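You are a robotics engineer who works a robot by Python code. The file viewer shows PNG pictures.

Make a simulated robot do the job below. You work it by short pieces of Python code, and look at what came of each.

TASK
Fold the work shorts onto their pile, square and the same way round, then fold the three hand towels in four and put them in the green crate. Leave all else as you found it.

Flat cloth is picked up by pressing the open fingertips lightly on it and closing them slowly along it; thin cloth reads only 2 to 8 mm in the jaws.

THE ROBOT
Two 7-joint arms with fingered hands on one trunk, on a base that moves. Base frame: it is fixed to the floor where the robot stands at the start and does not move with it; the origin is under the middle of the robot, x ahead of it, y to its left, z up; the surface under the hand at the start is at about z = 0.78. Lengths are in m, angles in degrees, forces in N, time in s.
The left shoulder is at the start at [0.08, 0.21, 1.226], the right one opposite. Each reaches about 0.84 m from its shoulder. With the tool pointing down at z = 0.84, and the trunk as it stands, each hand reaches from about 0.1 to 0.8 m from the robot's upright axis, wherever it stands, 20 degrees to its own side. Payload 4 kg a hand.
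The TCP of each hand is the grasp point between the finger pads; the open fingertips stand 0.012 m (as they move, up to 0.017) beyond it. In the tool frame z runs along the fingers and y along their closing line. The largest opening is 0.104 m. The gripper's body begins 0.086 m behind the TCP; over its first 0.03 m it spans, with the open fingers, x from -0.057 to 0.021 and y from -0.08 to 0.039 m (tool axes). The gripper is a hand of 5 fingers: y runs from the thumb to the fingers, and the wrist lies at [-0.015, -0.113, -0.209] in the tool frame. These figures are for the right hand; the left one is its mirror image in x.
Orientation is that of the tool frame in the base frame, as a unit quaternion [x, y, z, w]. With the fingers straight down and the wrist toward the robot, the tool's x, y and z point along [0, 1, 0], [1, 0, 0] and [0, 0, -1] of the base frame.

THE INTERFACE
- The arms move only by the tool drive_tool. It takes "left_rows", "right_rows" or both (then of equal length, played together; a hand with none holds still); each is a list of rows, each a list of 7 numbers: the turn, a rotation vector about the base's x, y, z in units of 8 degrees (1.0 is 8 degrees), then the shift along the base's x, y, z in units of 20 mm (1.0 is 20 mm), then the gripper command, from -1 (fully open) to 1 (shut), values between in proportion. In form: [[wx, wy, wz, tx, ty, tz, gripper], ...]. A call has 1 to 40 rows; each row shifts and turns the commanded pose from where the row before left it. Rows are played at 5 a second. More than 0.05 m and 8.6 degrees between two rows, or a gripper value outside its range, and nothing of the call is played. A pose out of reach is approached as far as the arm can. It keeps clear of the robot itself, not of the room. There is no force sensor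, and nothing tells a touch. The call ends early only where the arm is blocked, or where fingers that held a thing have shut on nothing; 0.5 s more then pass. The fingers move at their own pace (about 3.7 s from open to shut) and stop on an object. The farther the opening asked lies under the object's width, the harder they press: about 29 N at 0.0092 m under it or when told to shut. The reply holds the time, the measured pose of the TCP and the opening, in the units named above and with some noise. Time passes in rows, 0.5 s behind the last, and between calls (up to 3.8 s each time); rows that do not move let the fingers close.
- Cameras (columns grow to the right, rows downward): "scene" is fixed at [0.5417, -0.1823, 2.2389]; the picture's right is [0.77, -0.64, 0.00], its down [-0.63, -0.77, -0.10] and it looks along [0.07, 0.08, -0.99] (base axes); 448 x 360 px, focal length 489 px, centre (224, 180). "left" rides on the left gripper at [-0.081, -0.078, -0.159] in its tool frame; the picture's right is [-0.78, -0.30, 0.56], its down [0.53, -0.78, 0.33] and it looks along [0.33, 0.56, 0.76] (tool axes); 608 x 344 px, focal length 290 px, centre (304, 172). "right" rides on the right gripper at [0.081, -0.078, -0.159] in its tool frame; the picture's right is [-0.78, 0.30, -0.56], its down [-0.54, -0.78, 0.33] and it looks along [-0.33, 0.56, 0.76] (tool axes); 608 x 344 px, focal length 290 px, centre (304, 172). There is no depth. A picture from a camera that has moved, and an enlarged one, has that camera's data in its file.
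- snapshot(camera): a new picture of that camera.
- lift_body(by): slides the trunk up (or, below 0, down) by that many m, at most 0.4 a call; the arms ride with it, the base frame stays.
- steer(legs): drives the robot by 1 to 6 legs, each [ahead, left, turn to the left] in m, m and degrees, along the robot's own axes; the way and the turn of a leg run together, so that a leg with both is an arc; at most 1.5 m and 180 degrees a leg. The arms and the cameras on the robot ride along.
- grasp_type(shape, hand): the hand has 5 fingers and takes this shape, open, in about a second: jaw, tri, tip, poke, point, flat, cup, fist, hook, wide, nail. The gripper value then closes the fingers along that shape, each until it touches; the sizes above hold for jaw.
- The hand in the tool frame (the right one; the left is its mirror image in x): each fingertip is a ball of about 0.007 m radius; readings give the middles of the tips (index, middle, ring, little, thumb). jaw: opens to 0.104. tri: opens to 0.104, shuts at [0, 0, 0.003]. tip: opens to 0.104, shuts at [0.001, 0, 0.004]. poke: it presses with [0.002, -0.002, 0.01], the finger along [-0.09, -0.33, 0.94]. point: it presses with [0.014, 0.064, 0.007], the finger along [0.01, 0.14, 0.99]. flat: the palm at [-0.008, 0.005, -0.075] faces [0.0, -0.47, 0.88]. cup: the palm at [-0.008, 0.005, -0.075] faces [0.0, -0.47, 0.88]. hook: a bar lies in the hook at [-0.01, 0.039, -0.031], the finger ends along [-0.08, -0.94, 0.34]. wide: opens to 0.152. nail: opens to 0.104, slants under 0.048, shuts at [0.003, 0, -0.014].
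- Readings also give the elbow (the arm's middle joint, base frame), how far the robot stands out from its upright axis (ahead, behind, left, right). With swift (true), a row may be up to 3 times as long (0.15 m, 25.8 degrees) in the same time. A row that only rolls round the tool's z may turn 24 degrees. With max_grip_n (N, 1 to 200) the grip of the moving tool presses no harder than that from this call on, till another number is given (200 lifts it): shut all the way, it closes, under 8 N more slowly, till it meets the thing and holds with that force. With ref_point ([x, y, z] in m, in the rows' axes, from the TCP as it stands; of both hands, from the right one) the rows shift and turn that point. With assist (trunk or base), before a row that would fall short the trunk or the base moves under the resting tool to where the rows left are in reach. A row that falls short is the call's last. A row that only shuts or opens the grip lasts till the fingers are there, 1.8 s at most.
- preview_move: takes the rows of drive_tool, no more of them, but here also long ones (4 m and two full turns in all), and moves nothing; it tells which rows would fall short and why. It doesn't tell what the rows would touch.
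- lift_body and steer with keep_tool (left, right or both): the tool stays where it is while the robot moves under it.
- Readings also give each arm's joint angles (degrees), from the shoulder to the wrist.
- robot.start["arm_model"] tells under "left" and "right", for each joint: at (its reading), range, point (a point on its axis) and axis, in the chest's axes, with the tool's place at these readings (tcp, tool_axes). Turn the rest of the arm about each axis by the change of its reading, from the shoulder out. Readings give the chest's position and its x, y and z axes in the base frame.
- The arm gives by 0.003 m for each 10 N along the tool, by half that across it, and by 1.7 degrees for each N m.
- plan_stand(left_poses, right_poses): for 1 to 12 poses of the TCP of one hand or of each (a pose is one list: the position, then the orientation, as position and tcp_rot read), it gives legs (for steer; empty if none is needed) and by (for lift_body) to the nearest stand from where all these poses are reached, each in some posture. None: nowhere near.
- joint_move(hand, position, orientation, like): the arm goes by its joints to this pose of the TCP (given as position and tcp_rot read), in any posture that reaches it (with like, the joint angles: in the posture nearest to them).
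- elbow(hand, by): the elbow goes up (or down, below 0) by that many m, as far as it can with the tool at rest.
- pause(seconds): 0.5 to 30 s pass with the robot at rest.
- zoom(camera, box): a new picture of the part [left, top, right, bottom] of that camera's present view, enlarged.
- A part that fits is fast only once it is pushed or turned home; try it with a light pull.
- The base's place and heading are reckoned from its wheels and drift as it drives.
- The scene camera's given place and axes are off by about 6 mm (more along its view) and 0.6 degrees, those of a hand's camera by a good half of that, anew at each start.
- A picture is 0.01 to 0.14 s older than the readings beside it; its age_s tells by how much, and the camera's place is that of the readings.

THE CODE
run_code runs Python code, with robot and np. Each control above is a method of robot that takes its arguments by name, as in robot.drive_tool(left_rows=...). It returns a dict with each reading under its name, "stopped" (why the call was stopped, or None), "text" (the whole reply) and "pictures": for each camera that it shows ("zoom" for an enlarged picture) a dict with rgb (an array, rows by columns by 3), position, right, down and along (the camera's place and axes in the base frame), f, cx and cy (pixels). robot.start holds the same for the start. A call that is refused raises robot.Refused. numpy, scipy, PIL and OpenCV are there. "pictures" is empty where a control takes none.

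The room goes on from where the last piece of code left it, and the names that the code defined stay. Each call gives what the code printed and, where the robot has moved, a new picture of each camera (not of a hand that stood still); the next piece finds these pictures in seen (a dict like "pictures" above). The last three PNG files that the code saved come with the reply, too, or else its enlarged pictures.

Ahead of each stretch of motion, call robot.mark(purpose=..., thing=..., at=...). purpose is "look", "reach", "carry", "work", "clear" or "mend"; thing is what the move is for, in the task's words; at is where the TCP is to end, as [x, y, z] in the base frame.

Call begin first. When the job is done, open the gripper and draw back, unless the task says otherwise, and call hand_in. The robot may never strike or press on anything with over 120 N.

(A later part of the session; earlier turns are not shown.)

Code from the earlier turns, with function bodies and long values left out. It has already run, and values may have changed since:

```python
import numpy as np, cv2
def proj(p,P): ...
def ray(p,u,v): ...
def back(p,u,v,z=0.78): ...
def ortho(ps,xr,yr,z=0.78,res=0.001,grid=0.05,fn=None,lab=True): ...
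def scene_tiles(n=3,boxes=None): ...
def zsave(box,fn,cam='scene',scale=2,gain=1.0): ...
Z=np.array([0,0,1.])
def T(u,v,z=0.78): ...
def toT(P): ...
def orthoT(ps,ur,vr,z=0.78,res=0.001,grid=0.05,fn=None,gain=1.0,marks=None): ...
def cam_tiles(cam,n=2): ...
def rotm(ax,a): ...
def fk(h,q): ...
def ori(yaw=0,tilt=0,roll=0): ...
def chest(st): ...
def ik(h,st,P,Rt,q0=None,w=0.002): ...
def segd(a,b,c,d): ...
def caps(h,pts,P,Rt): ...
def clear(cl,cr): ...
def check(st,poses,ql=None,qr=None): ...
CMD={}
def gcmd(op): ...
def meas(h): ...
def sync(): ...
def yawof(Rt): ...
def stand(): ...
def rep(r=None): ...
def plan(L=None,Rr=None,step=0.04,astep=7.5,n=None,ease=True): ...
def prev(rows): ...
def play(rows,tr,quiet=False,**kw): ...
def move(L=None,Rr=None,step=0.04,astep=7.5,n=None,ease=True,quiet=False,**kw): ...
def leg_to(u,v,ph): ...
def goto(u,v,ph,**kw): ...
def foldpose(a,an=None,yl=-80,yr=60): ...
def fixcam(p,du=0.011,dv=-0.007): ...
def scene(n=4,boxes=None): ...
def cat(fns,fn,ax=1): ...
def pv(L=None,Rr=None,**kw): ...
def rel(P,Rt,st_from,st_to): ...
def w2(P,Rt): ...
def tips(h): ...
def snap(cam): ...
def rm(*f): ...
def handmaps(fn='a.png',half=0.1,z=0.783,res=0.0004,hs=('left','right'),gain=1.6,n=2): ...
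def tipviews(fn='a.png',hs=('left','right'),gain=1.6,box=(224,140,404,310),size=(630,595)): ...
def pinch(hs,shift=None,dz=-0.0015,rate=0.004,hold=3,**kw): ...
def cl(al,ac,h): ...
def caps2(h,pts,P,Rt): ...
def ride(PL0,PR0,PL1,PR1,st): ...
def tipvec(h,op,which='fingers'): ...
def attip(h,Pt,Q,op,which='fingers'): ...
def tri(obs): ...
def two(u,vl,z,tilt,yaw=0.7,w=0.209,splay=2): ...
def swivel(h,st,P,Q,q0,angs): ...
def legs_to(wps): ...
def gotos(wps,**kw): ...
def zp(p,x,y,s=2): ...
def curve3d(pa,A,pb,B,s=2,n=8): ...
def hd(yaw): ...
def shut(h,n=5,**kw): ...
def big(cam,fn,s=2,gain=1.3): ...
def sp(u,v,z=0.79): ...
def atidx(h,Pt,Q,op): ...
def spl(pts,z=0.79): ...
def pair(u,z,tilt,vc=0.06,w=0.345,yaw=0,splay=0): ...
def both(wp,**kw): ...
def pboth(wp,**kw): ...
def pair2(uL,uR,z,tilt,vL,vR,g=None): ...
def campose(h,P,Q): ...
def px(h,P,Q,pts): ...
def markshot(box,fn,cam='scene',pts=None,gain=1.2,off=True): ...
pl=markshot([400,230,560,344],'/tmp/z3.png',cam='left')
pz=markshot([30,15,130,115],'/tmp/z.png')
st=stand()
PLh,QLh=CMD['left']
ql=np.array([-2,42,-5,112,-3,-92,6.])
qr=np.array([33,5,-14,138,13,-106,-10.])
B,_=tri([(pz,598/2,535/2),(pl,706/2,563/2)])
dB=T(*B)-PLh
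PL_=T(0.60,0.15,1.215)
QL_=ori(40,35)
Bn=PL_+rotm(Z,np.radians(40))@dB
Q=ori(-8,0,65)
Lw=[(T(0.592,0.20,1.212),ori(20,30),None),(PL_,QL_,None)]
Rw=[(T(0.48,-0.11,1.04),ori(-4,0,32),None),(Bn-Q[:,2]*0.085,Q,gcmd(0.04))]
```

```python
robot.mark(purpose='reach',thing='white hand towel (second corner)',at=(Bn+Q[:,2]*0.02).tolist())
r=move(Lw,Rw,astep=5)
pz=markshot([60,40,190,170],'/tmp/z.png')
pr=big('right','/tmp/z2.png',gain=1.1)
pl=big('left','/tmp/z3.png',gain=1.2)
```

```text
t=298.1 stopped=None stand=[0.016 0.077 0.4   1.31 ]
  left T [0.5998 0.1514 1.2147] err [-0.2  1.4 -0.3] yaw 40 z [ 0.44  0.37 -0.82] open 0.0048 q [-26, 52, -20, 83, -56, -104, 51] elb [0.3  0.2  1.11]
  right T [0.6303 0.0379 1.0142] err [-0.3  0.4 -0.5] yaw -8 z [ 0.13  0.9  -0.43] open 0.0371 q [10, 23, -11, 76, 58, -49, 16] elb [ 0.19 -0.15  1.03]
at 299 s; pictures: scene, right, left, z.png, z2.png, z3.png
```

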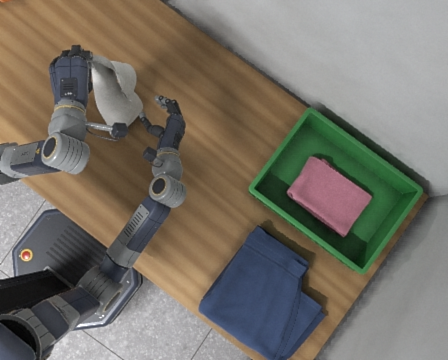

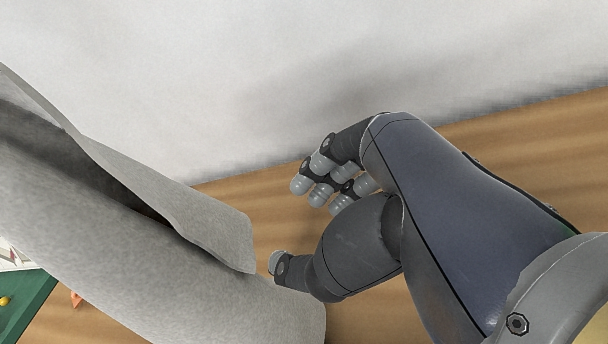

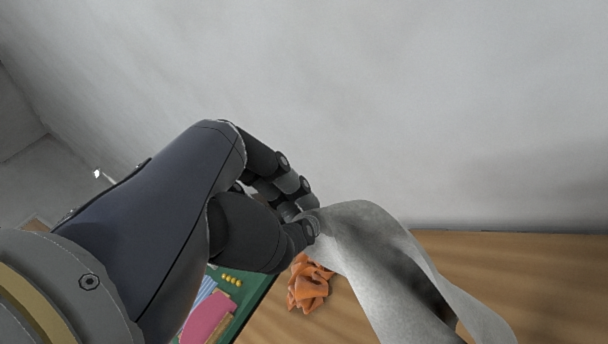

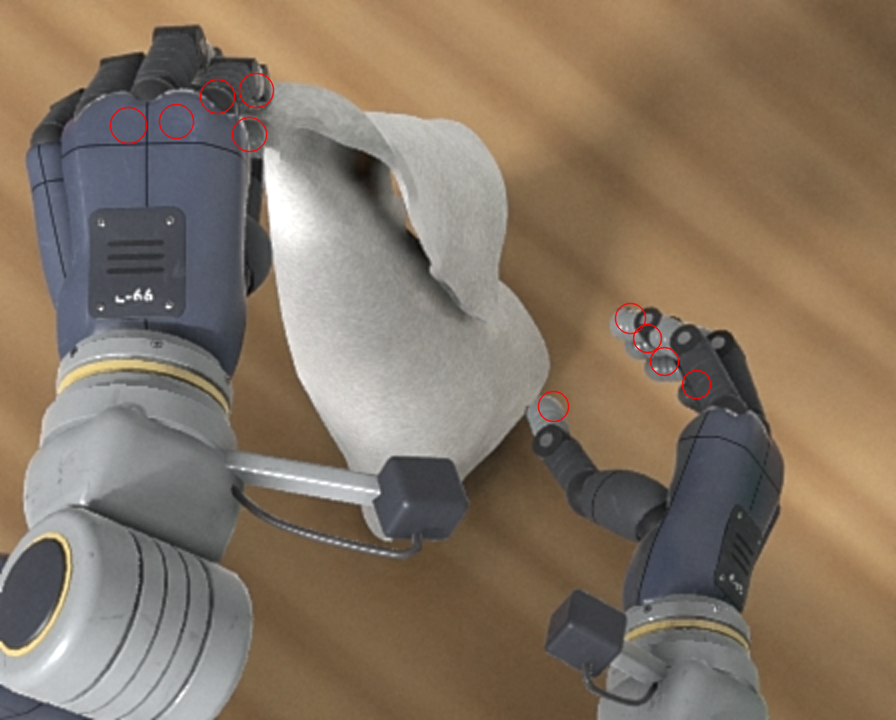

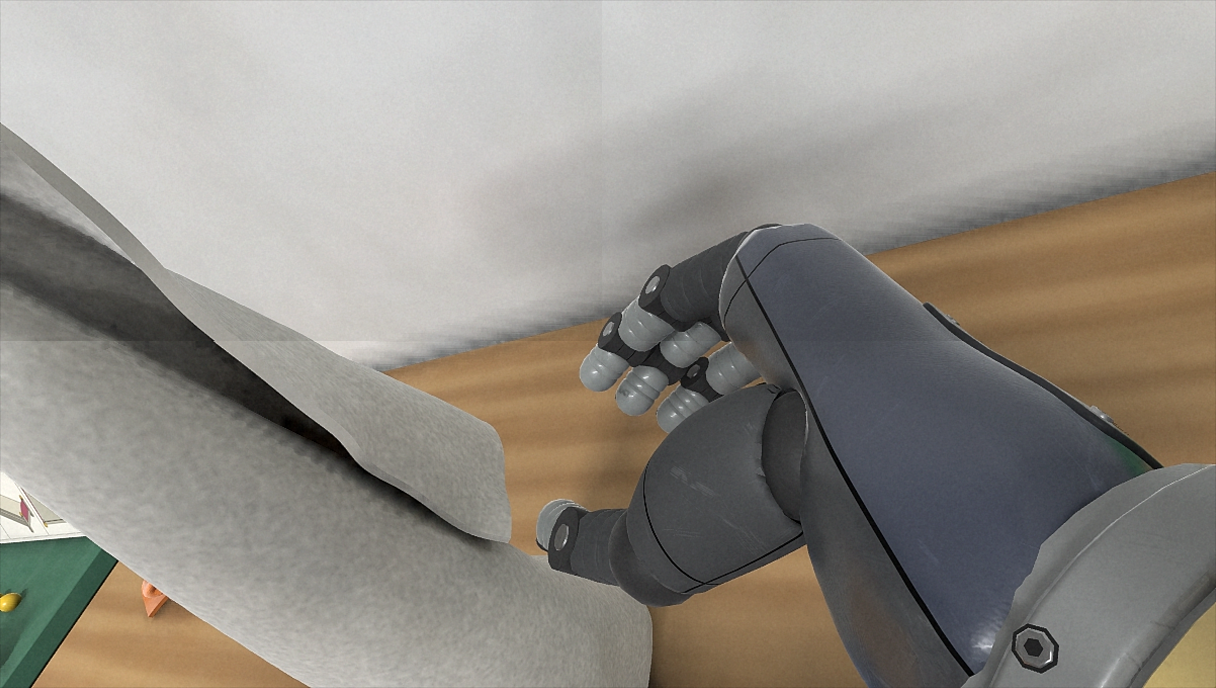

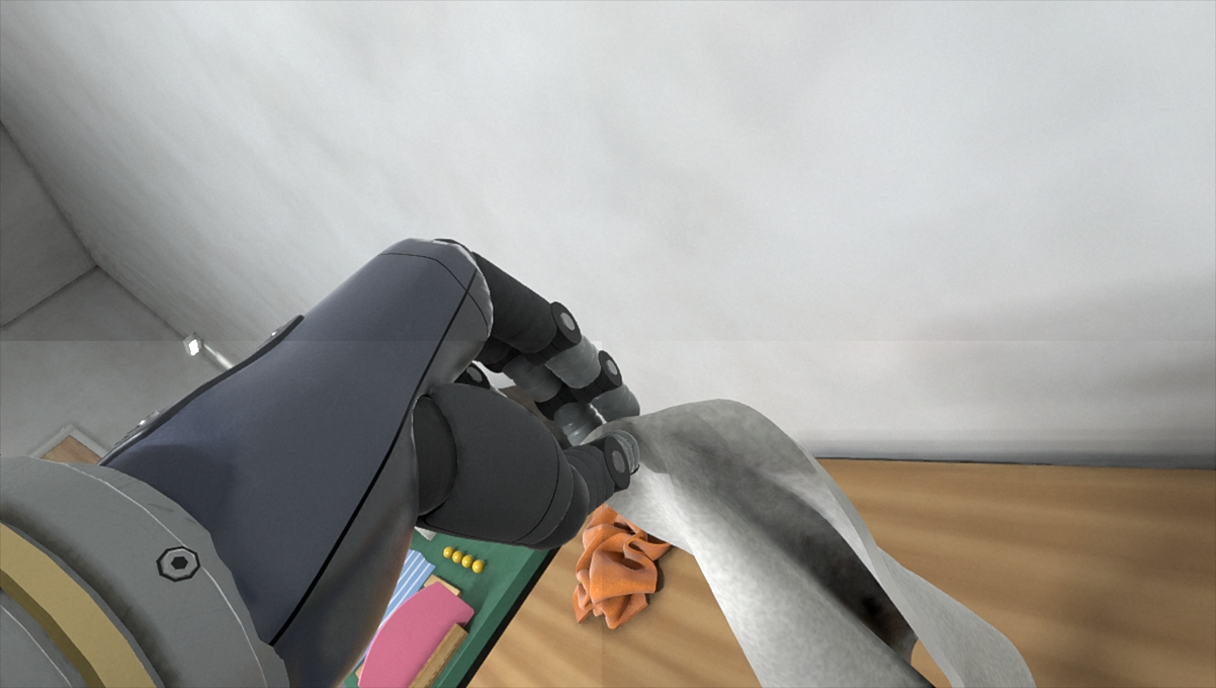

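```python
pz=markshot([90,55,170,125],'/tmp/z.png')
pr=markshot([40,110,320,310],'/tmp/z2.png',cam='right',gain=1.15)
```

```text
at 299 s; pictures: z.png, z2.png
```

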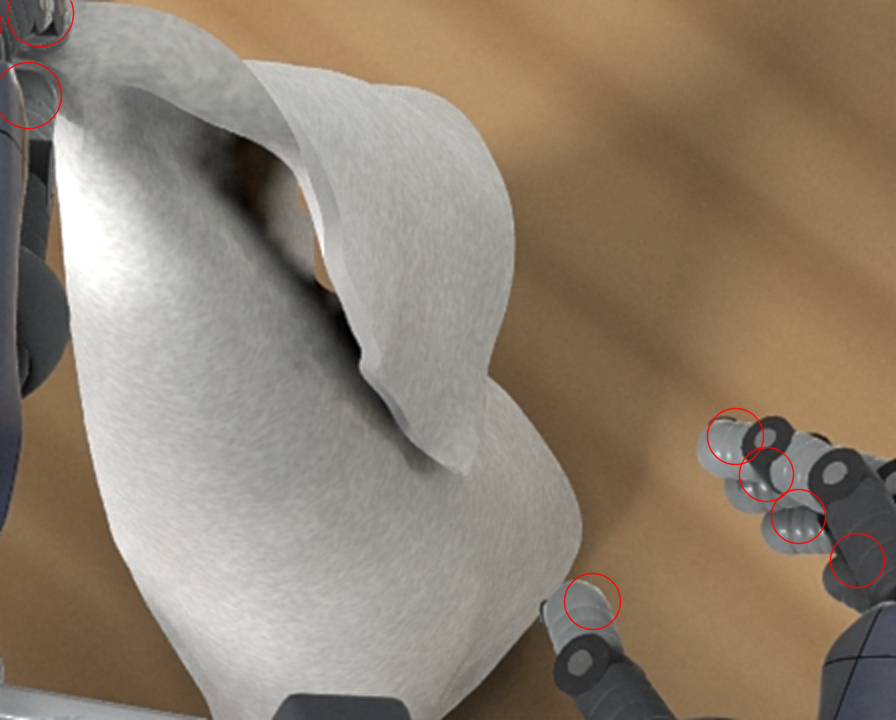

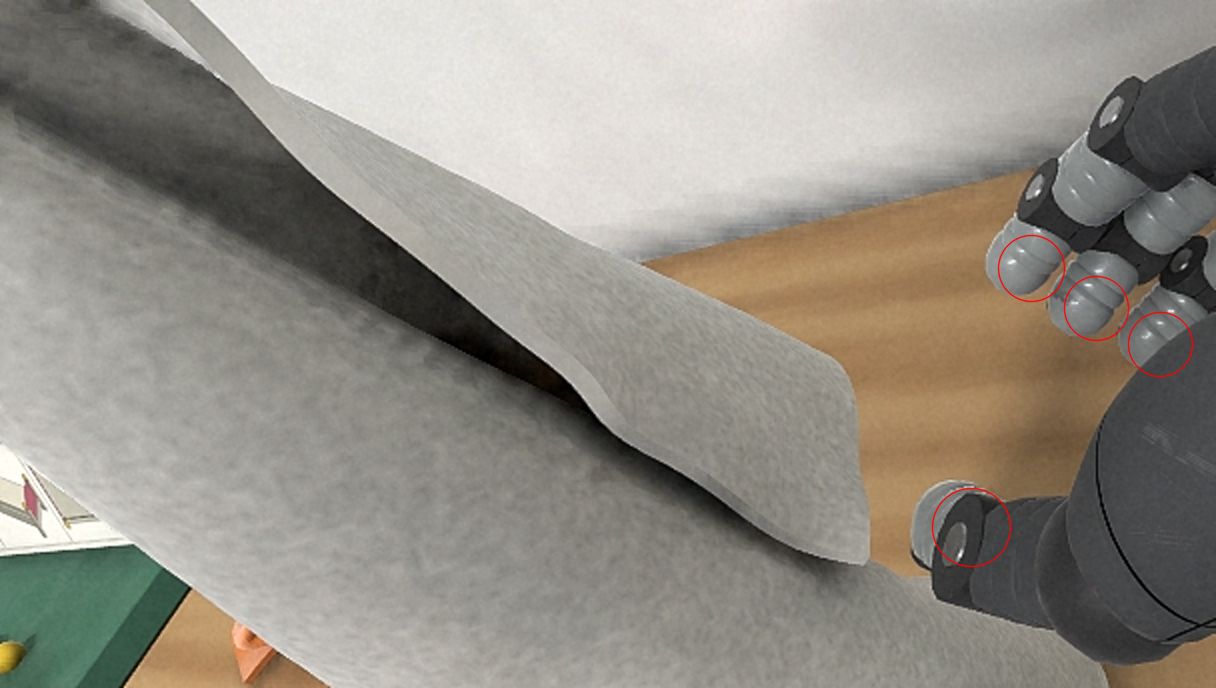

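```python
OFF=[0.0085,0.004]
pz_=fixcam(pz,0.0035,0.0)
def fixr(p):
    q=dict(p); q['position']=np.array(p['position'])+0.0027*np.array(p['right'])+0.0006*np.array(p['down']); return q
pr_=fixr(pr)
print('B',tri([(pz_,465/2,474/2),(pr_,866/2,564/2)]))
print('kink',tri([(pz_,366/2,365/2),(pr_,612/2,425/2)]))
print('short edge')
e1=curve3d(pr_,[(866,562),(790,543),(710,485),(615,428),(570,368),(480,295),(380,215),(280,120),(180,20)],pz_,[(465,474),(415,445),(390,405),(368,365),(362,330),(330,260),(320,200),(295,150),(250,120)],n=10)
print('long edge')
e2=curve3d(pr_,[(866,562),(868,520),(858,470),(855,400),(840,365)],pz_,[(465,474),(478,450),(485,400),(490,350),(510,280),(514,220),(495,150),(460,105)],n=6)
```

```text
B (array([0.61858483, 0.10589183, 0.96243106]), [0.0003, 0.0003])
kink (array([0.61777878, 0.11849101, 1.0366077 ]), [0.0002, 0.0002])
short edge
[0.619 0.106 0.963] 0.0001
[0.635 0.157 0.947] 0.0
[0.613 0.106 1.022] 0.0
[0.617 0.115 1.039] 0.0003
[0.605 0.082 1.077] 0.0
[0.604 0.076 1.095] 0.0
[0.627 0.121 1.093] 0.0
[0.628 0.118 1.109] 0.0
[0.6   0.06  1.133] 0.0
[0.599 0.056 1.142] 0.0
long edge
[0.619 0.106 0.963] 0.0001
[0.629 0.109 0.963] 0.0
[0.641 0.116 0.963] 0.0
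[0.654 0.124 0.96 ] 0.0001
[0.669 0.131 0.959] 0.0
[0.68  0.137 0.963] 0.0
at 299 s; pictures: none, as the robot has not moved
```

```python
pl=markshot([280,170,560,344],'/tmp/z.png',cam='left',gain=1.5)
pr2=markshot([0,20,300,290],'/tmp/z2.png',cam='right',gain=1.3)
print(np.round(toT(pl['position']),3),np.round(toT(pr2['position']),3))
```

```text
[ 0.534 -0.012  1.299] [ 0.538 -0.058  1.155]
at 299 s; pictures: z.png, z2.png
```

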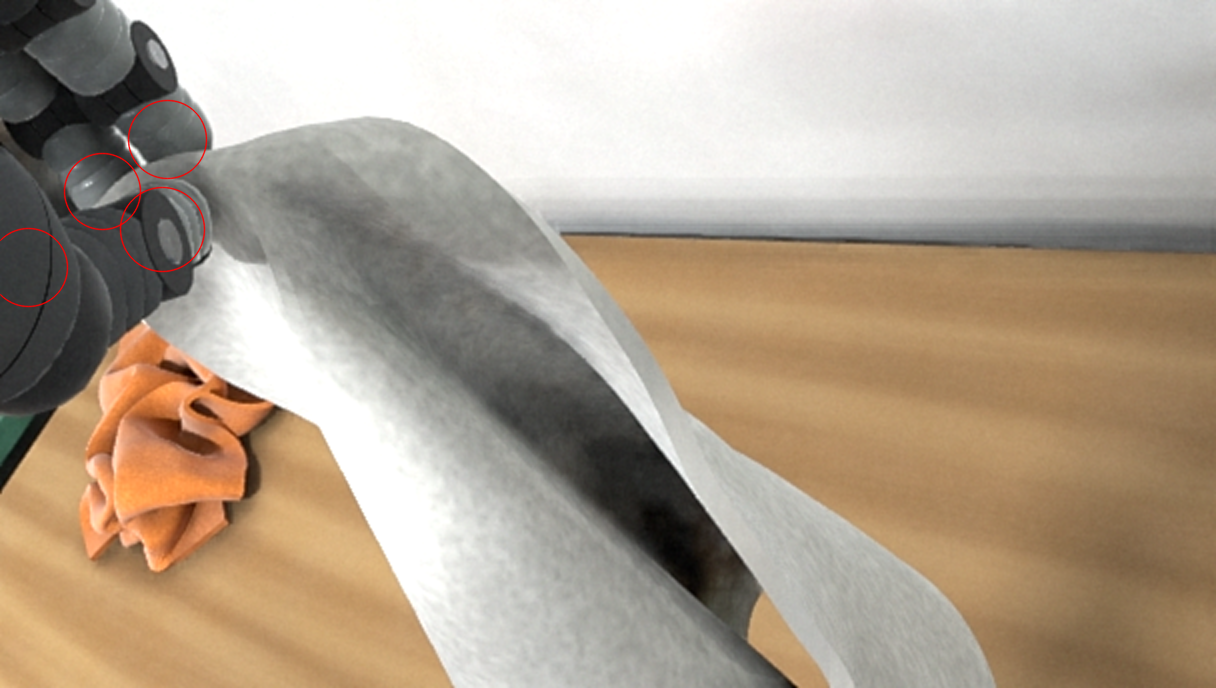

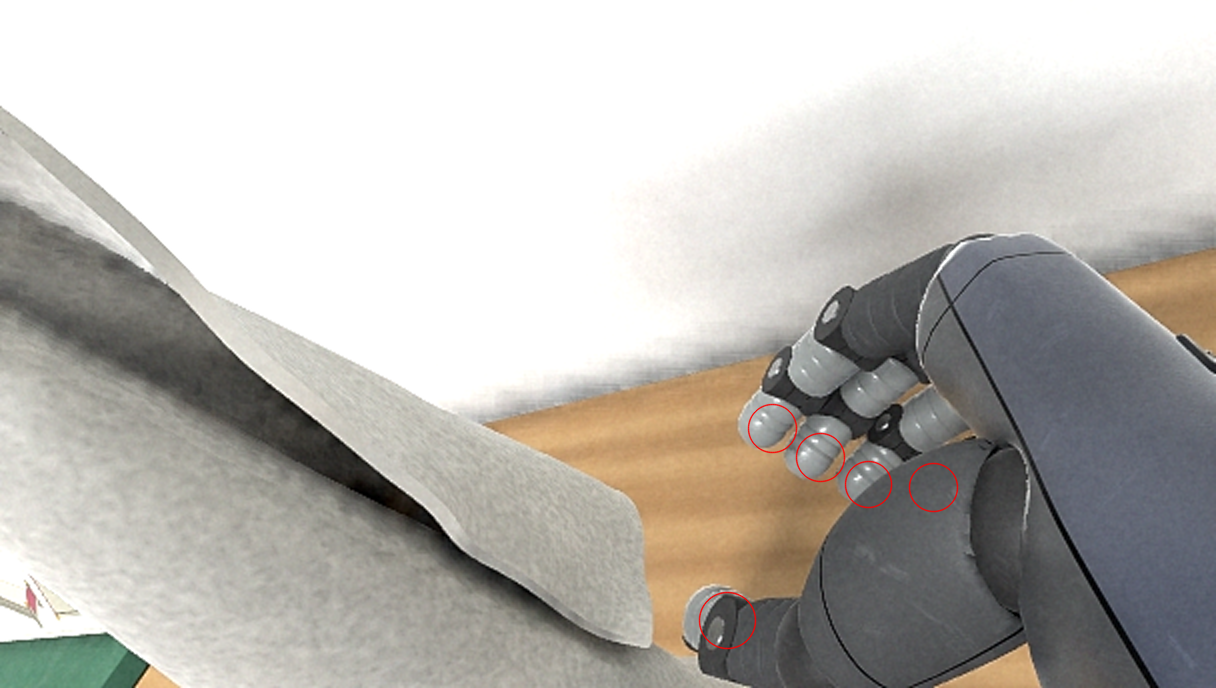

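```python
Q=ori(-12,0,66); op=0.026
th=[(0.606,0.100,1.066),(0.620,0.134,1.072),(0.632,0.141,1.058),(0.630,0.134,1.03),(0.630,0.122,0.983)]
Rw=[(attip('right',T(*t),Q,op,'thumb'),Q,gcmd(op)) for t in th]
PL_,QL_=CMD['left']
check(st,[(PL_,QL_,b[0],b[1]) for b in Rw],np.array([-26,52,-20,83,-56,-104,51.]),np.array([10,23,-11,76,58,-49,16.]))
r=pv(None,Rw,step=0.02)
```

```text
L [ -25.   52.  -20.   82.  -56. -103.   51.] 0.000 0 elb [0.3  0.2  1.11] | R [  0.  24. -12.  84.  41. -45.  38.] 0.000 0 elb [ 0.2  -0.14  1.03] clr 0.046
L [ -25.   52.  -20.   82.  -56. -103.   51.] 0.000 0 elb [0.3  0.2  1.11] | R [ -4.  28. -12.  80.  37. -42.  44.] 0.000 0 elb [ 0.22 -0.13  1.04] clr 0.025
L [ -25.   52.  -20.   82.  -56. -103.   51.] 0.000 0 elb [0.3  0.2  1.11] | R [ -5.  30. -13.  75.  39. -39.  42.] 0.000 0 elb [ 0.23 -0.12  1.04] clr 0.033
L [ -25.   52.  -20.   82.  -56. -103.   51.] 0.000 0 elb [0.3  0.2  1.11] | R [ -4.  27. -13.  72.  43. -35.  36.] 0.000 0 elb [ 0.22 -0.13  1.04] clr 0.059
L [ -25.   52.  -20.   82.  -56. -103.   51.] 0.000 0 elb [0.3  0.2  1.11] | R [ -2.  26. -14.  66.  54. -31.  23.] 0.000 0 elb [ 0.21 -0.13  1.03] clr 0.100
13 rows: every row is in reach
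at 299 s; pictures: scene
```

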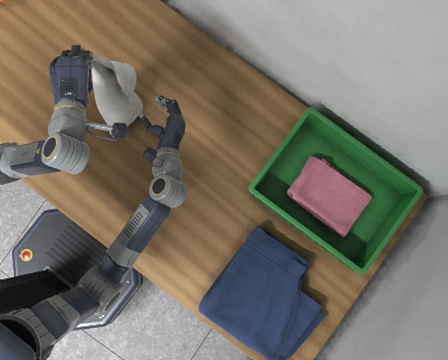

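```python
robot.mark(purpose='reach',thing='white hand towel (second corner)',at=Rw[-1][0].tolist())
r=move(None,Rw[:3],step=[0.025,0.014,0.012])
print(np.round(tips('right'),4))
pz=markshot([80,45,170,125],'/tmp/z.png')
pr=markshot([180,110,400,330],'/tmp/z2.png',cam='right',gain=1.15)
```

```text
t=301.3 stopped=None stand=[0.016 0.077 0.4   1.31 ]
  left T [0.5995 0.1517 1.2148] err [-0.5  1.7 -0.2] yaw 40 z [ 0.44  0.37 -0.82] open 0.0048 q [-26, 52, -20, 83, -56, -104, 51] elb [0.3  0.2  1.11]
  right T [0.651  0.1351 1.0586] err [ 0.   0.9 -0.6] yaw -12 z [ 0.19  0.89 -0.41] open 0.0269 q [-4, 29, -14, 76, 38, -39, 43] elb [ 0.23 -0.13  1.04]
[[0.6716 0.1358 1.0628]
 [0.6705 0.1303 1.047 ]
 [0.6685 0.1198 1.0324]
 [0.6671 0.1024 1.0241]
 [0.6319 0.1421 1.0577]]
at 302 s; pictures: scene, right, z.png, z2.png
```

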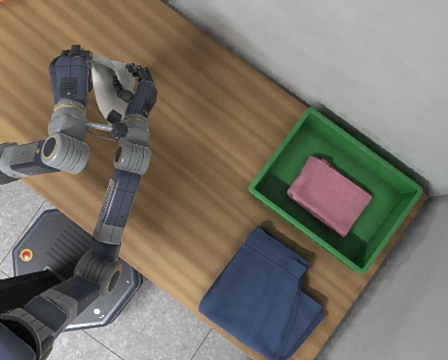

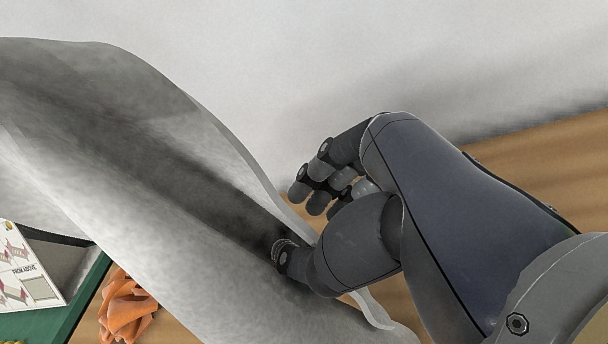

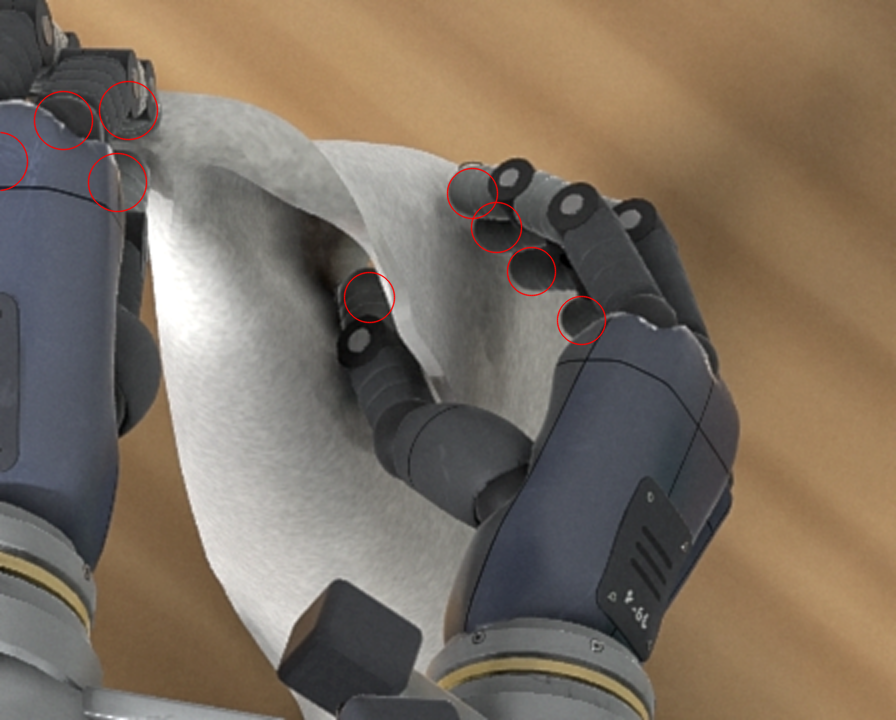

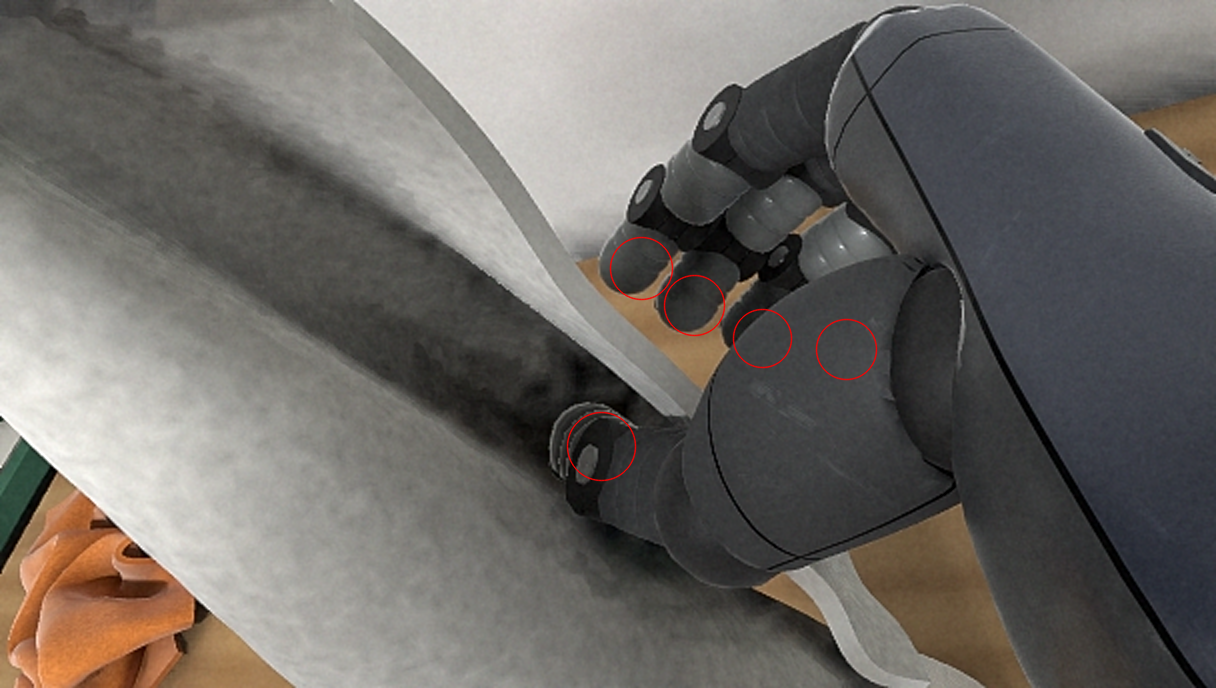

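```python
Rw2=[(attip('right',T(0.633,0.136,1.025),Q,0.02,'thumb'),Q,gcmd(0.02)),(attip('right',T(0.634,0.126,0.983),Q,0.016,'thumb'),Q,gcmd(0.016))]
r=move(None,Rw2,step=0.016)
print(np.round(tips('right'),4))
pz=markshot([80,45,170,125],'/tmp/z.png')
pr=markshot([220,130,400,310],'/tmp/z2.png',cam='right',gain=1.3)
```

```text
t=305.3 stopped=stopped in row 7 (right hand): the held thing left the tool; the commanded pose is now the measured one stand=[0.016 0.077 0.4   1.311]
  left T [0.5996 0.1515 1.2147] err [-0.4  1.5 -0.3] yaw 40 z [ 0.44  0.37 -0.82] open 0.0048 q [-26, 52, -20, 83, -56, -104, 51] elb [0.3  0.2  1.11]
  right T [0.648  0.1208 0.9837] err [-0.1  0.6 -0.5] yaw -12 z [ 0.19  0.89 -0.41] open 0.0153 q [0, 25, -18, 67, 53, -30, 26] elb [ 0.21 -0.14  1.03]
time_s: 305.3
left_position: [0.5487, 0.2854, 1.2147]
left_tcp_rot: [0.301, 0.905, 0.285, 0.093]
left_opening: 0.0048
left_shape: jaw
left_fingertips: [[-0.0053, 0.0134, 0.0044], [0.0105, 0.0118, 0.0048], [0.0268, 0.004, 0.0001], [0.0416, 0.0065, -0.0125], [-0.0006, -0.0027, 0.0007]]
left_joint angles: [-25.7, 52.0, -20.4, 83.0, -56.4, -103.6, 50.7]
left_elbow: [0.245, 0.264, 1.111]
right_position: [0.6028, 0.2666, 0.9837]
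right_tcp_rot: [0.588, 0.599, 0.378, -0.39]
right_opening: 0.0153
right_shape: jaw
right_fingertips: [[0.006, 0.0149, 0.0041], [-0.0112, 0.0149, 0.0035], [-0.0282, 0.016, 0.0002], [-0.0425, 0.0165, -0.012], [0.0005, -0.016, 0.0024]]
right_joint angles: [0.1, 25.2, -17.5, 67.2, 52.8, -29.7, 26.1]
right_elbow: [0.232, -0.084, 1.031]
right joints allow a turn about the tool's z of: [120.0, 0.0]
trunk travel left (down, up): [-0.686, 0.154]
robot x, y, heading: [-0.002, 0.079, 13.7]
stands out: [0.68, 0.27, 0.3, 0.28]
chest position: [-0.0005, 0.081, 1.3106]
chest axes: [[0.9712, 0.2381, -0.0029], [-0.2381, 0.9712, 0.0004], [0.0029, 0.0003, 1.0]]
stopped in row 7 (right hand): the held thing left the tool; the commanded pose is now the measured one
[[0.6638 0.1237 0.9874]
 [0.6622 0.1163 0.972 ]
 [0.6611 0.1064 0.9578]
 [0.658  0.0896 0.9498]
 [0.6328 0.1265 0.9833]]
at 306 s; pictures: scene, right, z.png, z2.png
```

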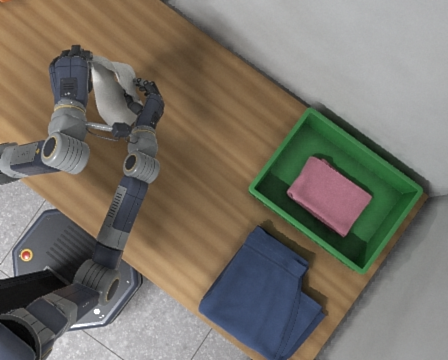

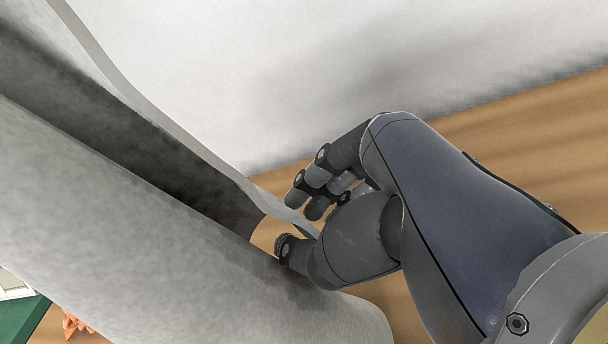

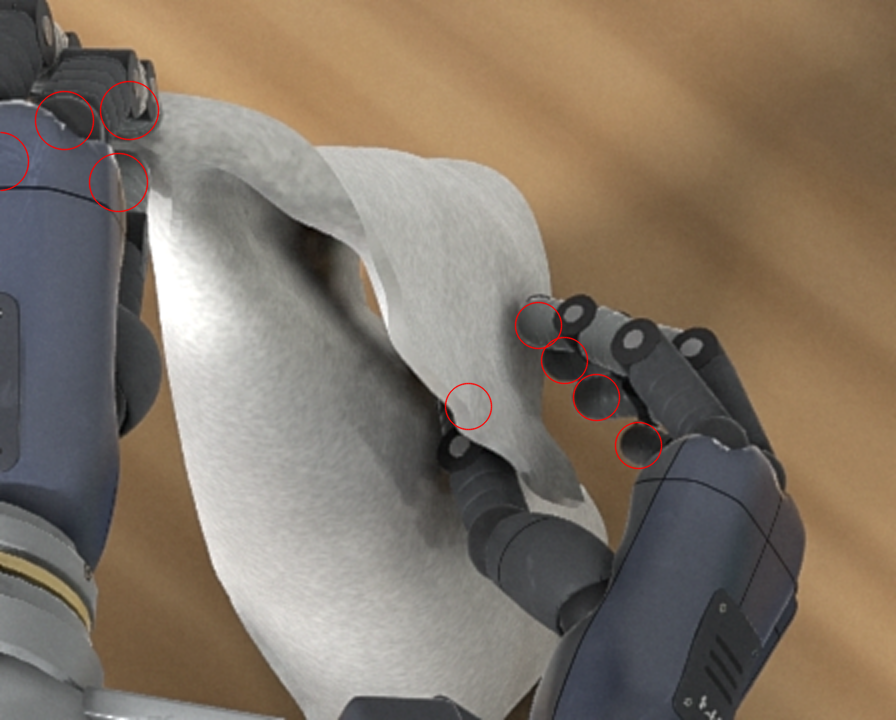

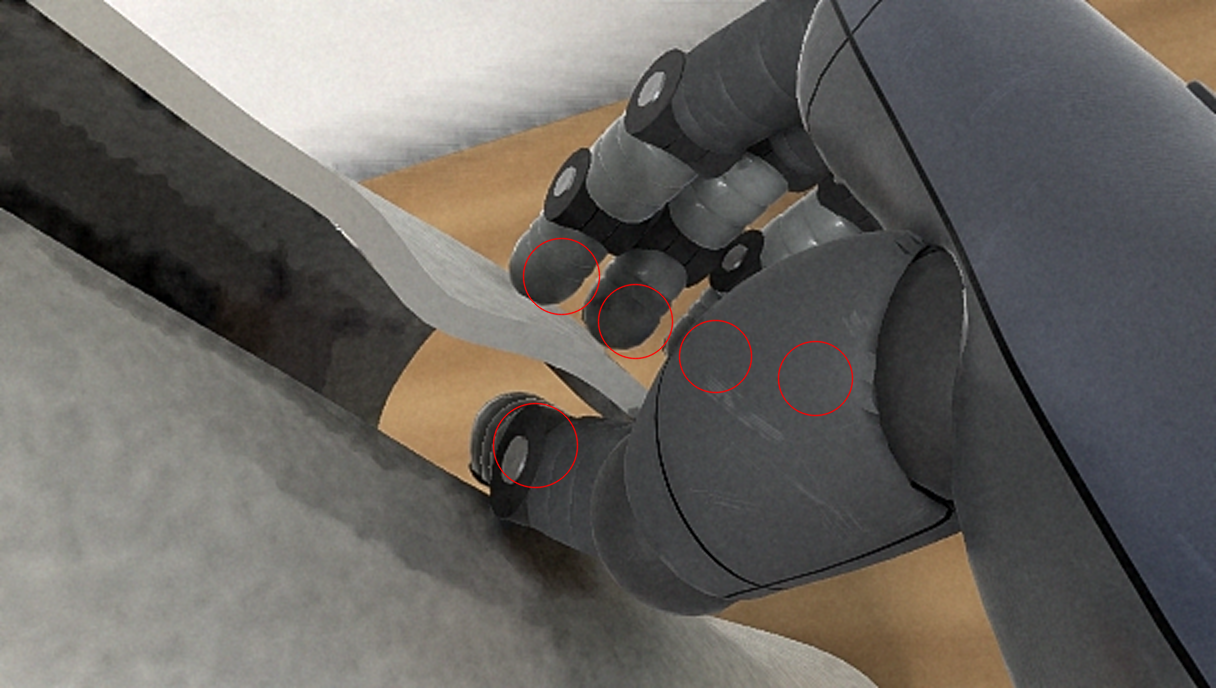

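```python
P,Qc=CMD['right']
r=move(None,[(P+T(-0.003,-0.007,0)-T(0,0,0),Q,gcmd(0.0125))],n=2,ease=False,quiet=True,max_grip_n=20)
r=shut('right',1,max_grip_n=20)
print(np.round(tips('right'),4))
pz=markshot([80,45,170,125],'/tmp/z.png')
pr=markshot([220,130,400,310],'/tmp/z2.png',cam='right',gain=1.3)
```

```text
t=308.9 stopped=None stand=[0.016 0.077 0.4   1.311]
  left T [0.5995 0.1515 1.2148] err [-0.1  0.   0.1] yaw 40 z [ 0.44  0.37 -0.82] open 0.0048 q [-26, 52, -20, 83, -56, -104, 51] elb [0.3  0.2  1.11]
  right T [0.6449 0.1138 0.9835] err [-0.1  0.  -0.2] yaw -12 z [ 0.19  0.89 -0.4 ] open 0.0 q [1, 24, -17, 68, 55, -30, 24] elb [ 0.2  -0.14  1.03]
[[0.6499 0.1188 0.9881]
 [0.6494 0.1125 0.9712]
 [0.6426 0.1031 0.9579]
 [0.64   0.0855 0.9492]
 [0.6356 0.1187 0.9819]]
at 309 s; pictures: scene, right, z.png, z2.png
```

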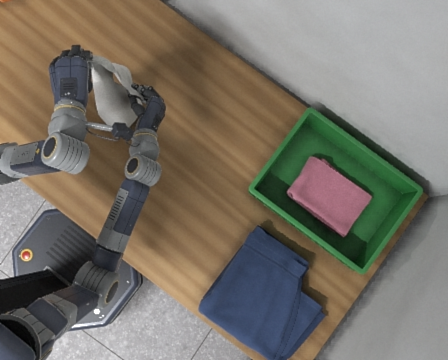

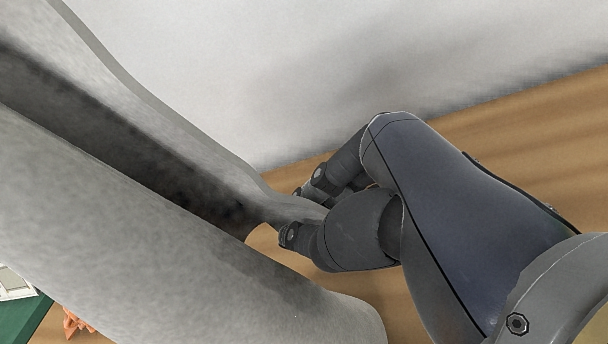

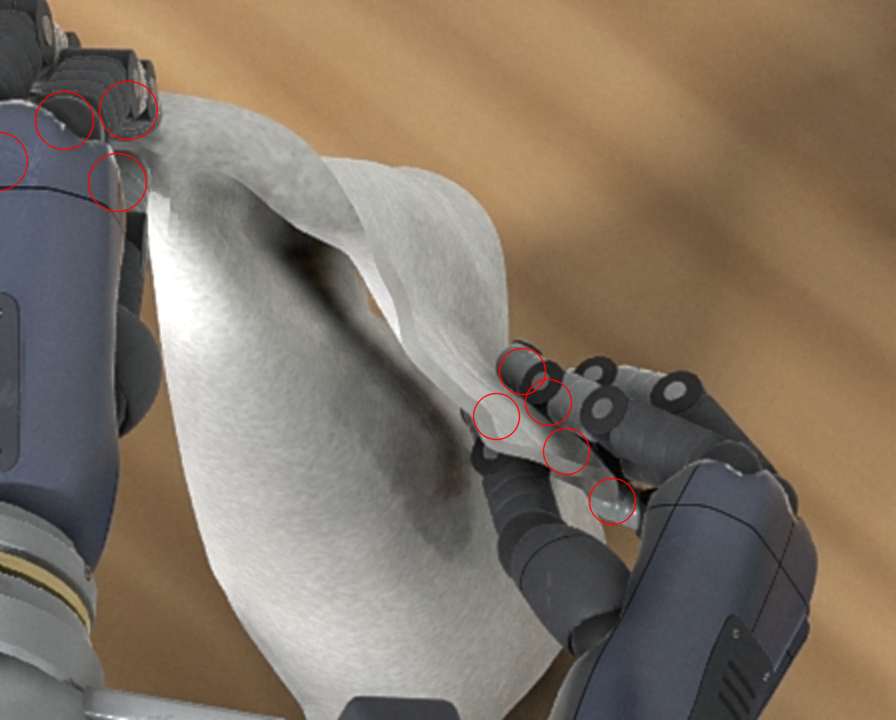

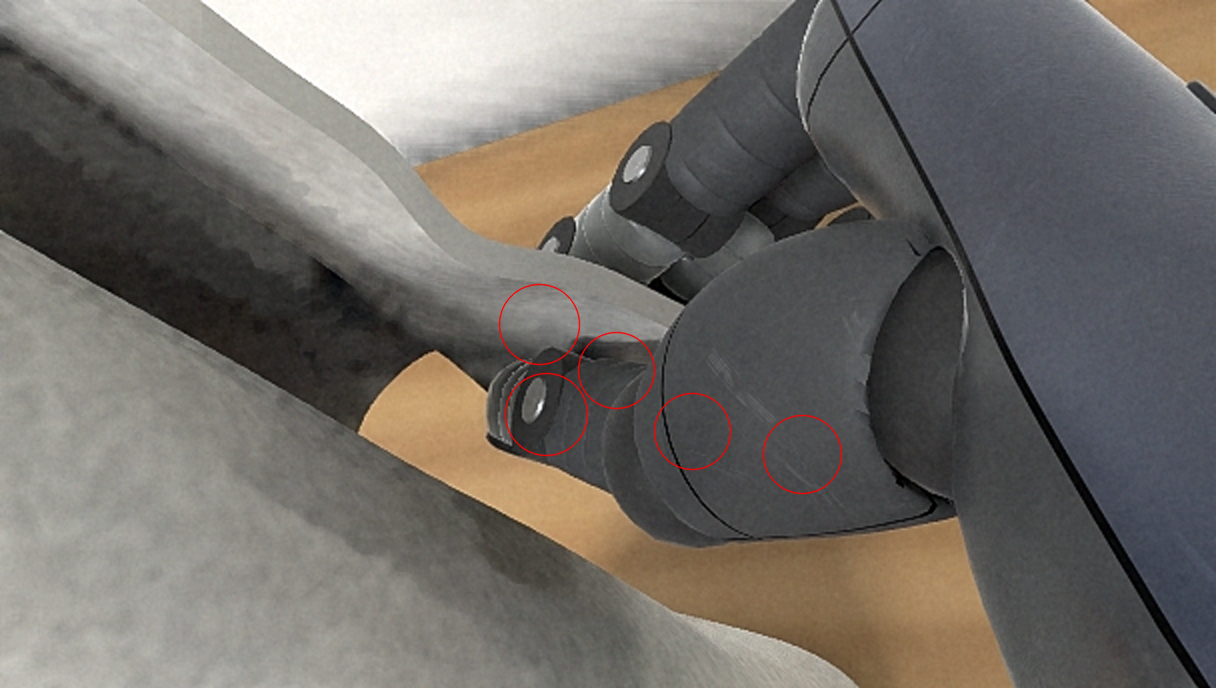

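```python
def pr_(u,z,tilt,vc=0.06,w=0.24,ro=8,g=None):
    return (T(u,vc+w/2,z),ori(0,tilt,-ro),g),(T(u,vc-w/2,z),ori(0,tilt,ro),g)
wp=[((T(0.62,0.165,1.22),ori(22,28,-3),None),(T(0.665,0.035,1.03),ori(-8,5,50),None)),
    ((T(0.65,0.175,1.225),ori(8,24,-6),None),(T(0.675,-0.035,1.13),ori(-3,14,27),None)),
    pr_(0.68,1.225,20)]
for a,b in wp: print(round(np.linalg.norm(a[0]-b[0]),3))
check(stand(),[(a[0],a[1],b[0],b[1]) for a,b in wp],np.array([-26,52,-20,83,-56,-104,51.]),np.array([1,24,-17,68,55,-30,24.]))
r=pboth(wp,step=0.025,astep=5)
rows,tr=plan([a for a,b in wp],[b for a,b in wp],0.025,5)
print(np.round(np.linalg.norm(tr['left'][0]-tr['right'][0],axis=1),3))
```

```text
0.235
0.232
0.24
L [-18.  50. -14.  94. -35. -93.  36.] 0.000 0 elb [0.3  0.23 1.1 ] | R [  8.  31. -17.  76.  36. -50.  31.] 0.000 0 elb [ 0.23 -0.16  1.05] clr 0.108
L [-12.  52.  -7.  92. -15. -87.  23.] 0.000 0 elb [0.31 0.24 1.11] | R [ 13.  45. -21.  85.  21. -71.  31.] 0.000 0 elb [ 0.29 -0.18  1.09] clr 0.077
L [ -9.  58.  -2.  83.  -3. -84.  14.] 0.000 0 elb [0.33 0.25 1.13] | R [ 13.  60. -26.  85.  15. -83.  25.] 0.000 0 elb [ 0.34 -0.2   1.15] clr 0.064
15 rows: every row is in reach
[0.238 0.237 0.236 0.235 0.235 0.234 0.233 0.232 0.232 0.232 0.232 0.234
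 0.237 0.239 0.24 ]
at 310 s; pictures: scene
```

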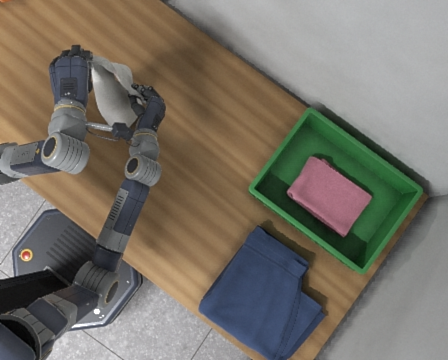

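```python
robot.mark(purpose='work',thing='white hand towel (hang it open by two corners)',at=wp[-1][1][0].tolist())
r=both(wp,step=0.025,astep=5)
pz=markshot([60,40,230,190],'/tmp/z.png')
pr=big('right','/tmp/z2.png',gain=1.1)
pl=big('left','/tmp/z3.png',gain=1.2)
```

```text
t=313.6 stopped=None stand=[0.016 0.077 0.4   1.311]
  left T [0.6804 0.1801 1.2254] err [0.4 0.1 0.4] yaw 3 z [ 0.34 -0.13 -0.93] open 0.0048 q [-10, 58, -2, 84, -3, -85, 14] elb [0.33 0.25 1.13]
  right T [ 0.6802 -0.0599  1.2245] err [ 0.2  0.1 -0.5] yaw -3 z [ 0.34  0.13 -0.93] open 0.0 q [13, 60, -25, 87, 15, -84, 24] elb [ 0.34 -0.19  1.14]
at 315 s; pictures: scene, right, left, z.png, z2.png, z3.png
```

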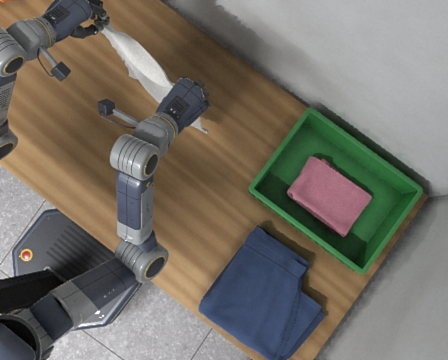

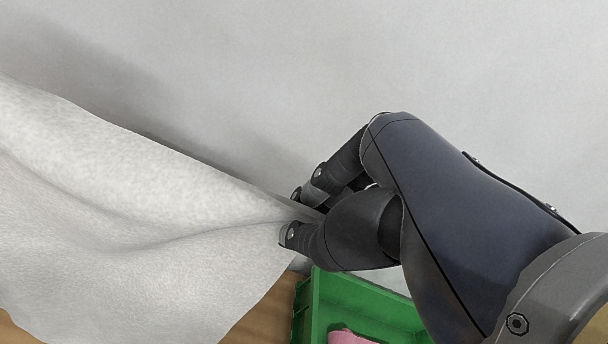

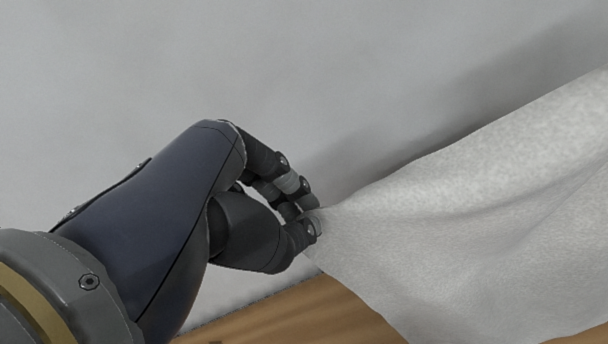

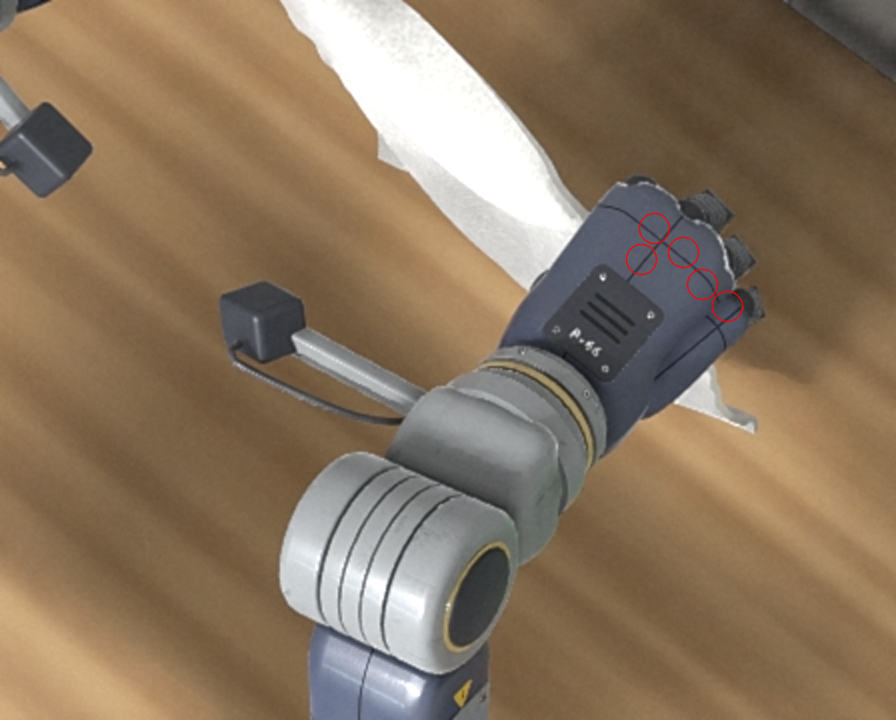

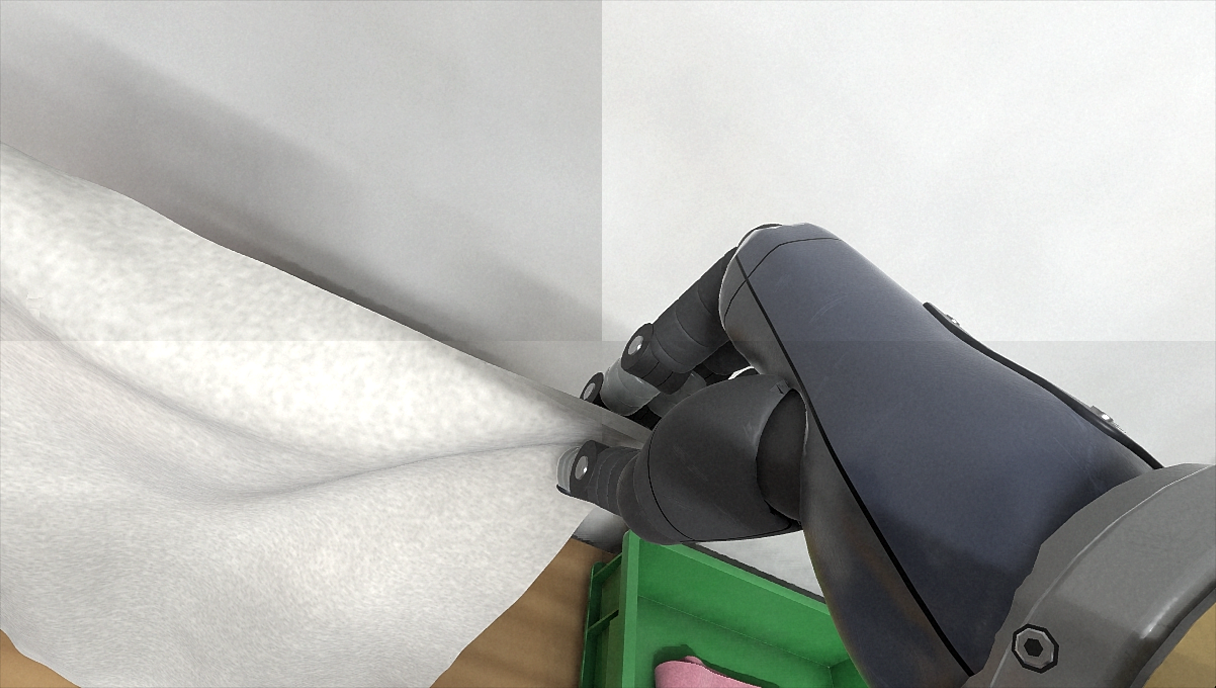

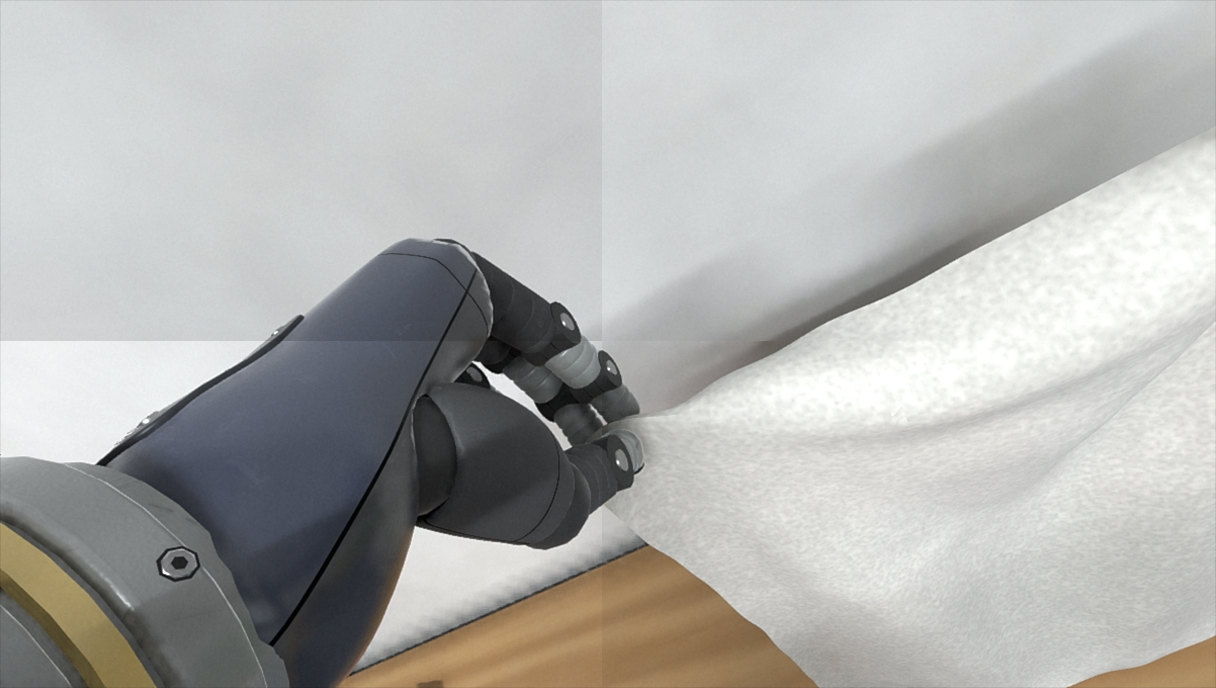

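```python
pz=markshot([90,15,230,150],'/tmp/z.png',gain=0.9)
pl=markshot([440,260,608,344],'/tmp/z2.png',cam='left',gain=1.0)
pr=markshot([0,260,168,344],'/tmp/z3.png',cam='right',gain=0.9)
```

```text
at 316 s; pictures: z.png, z2.png, z3.png
```

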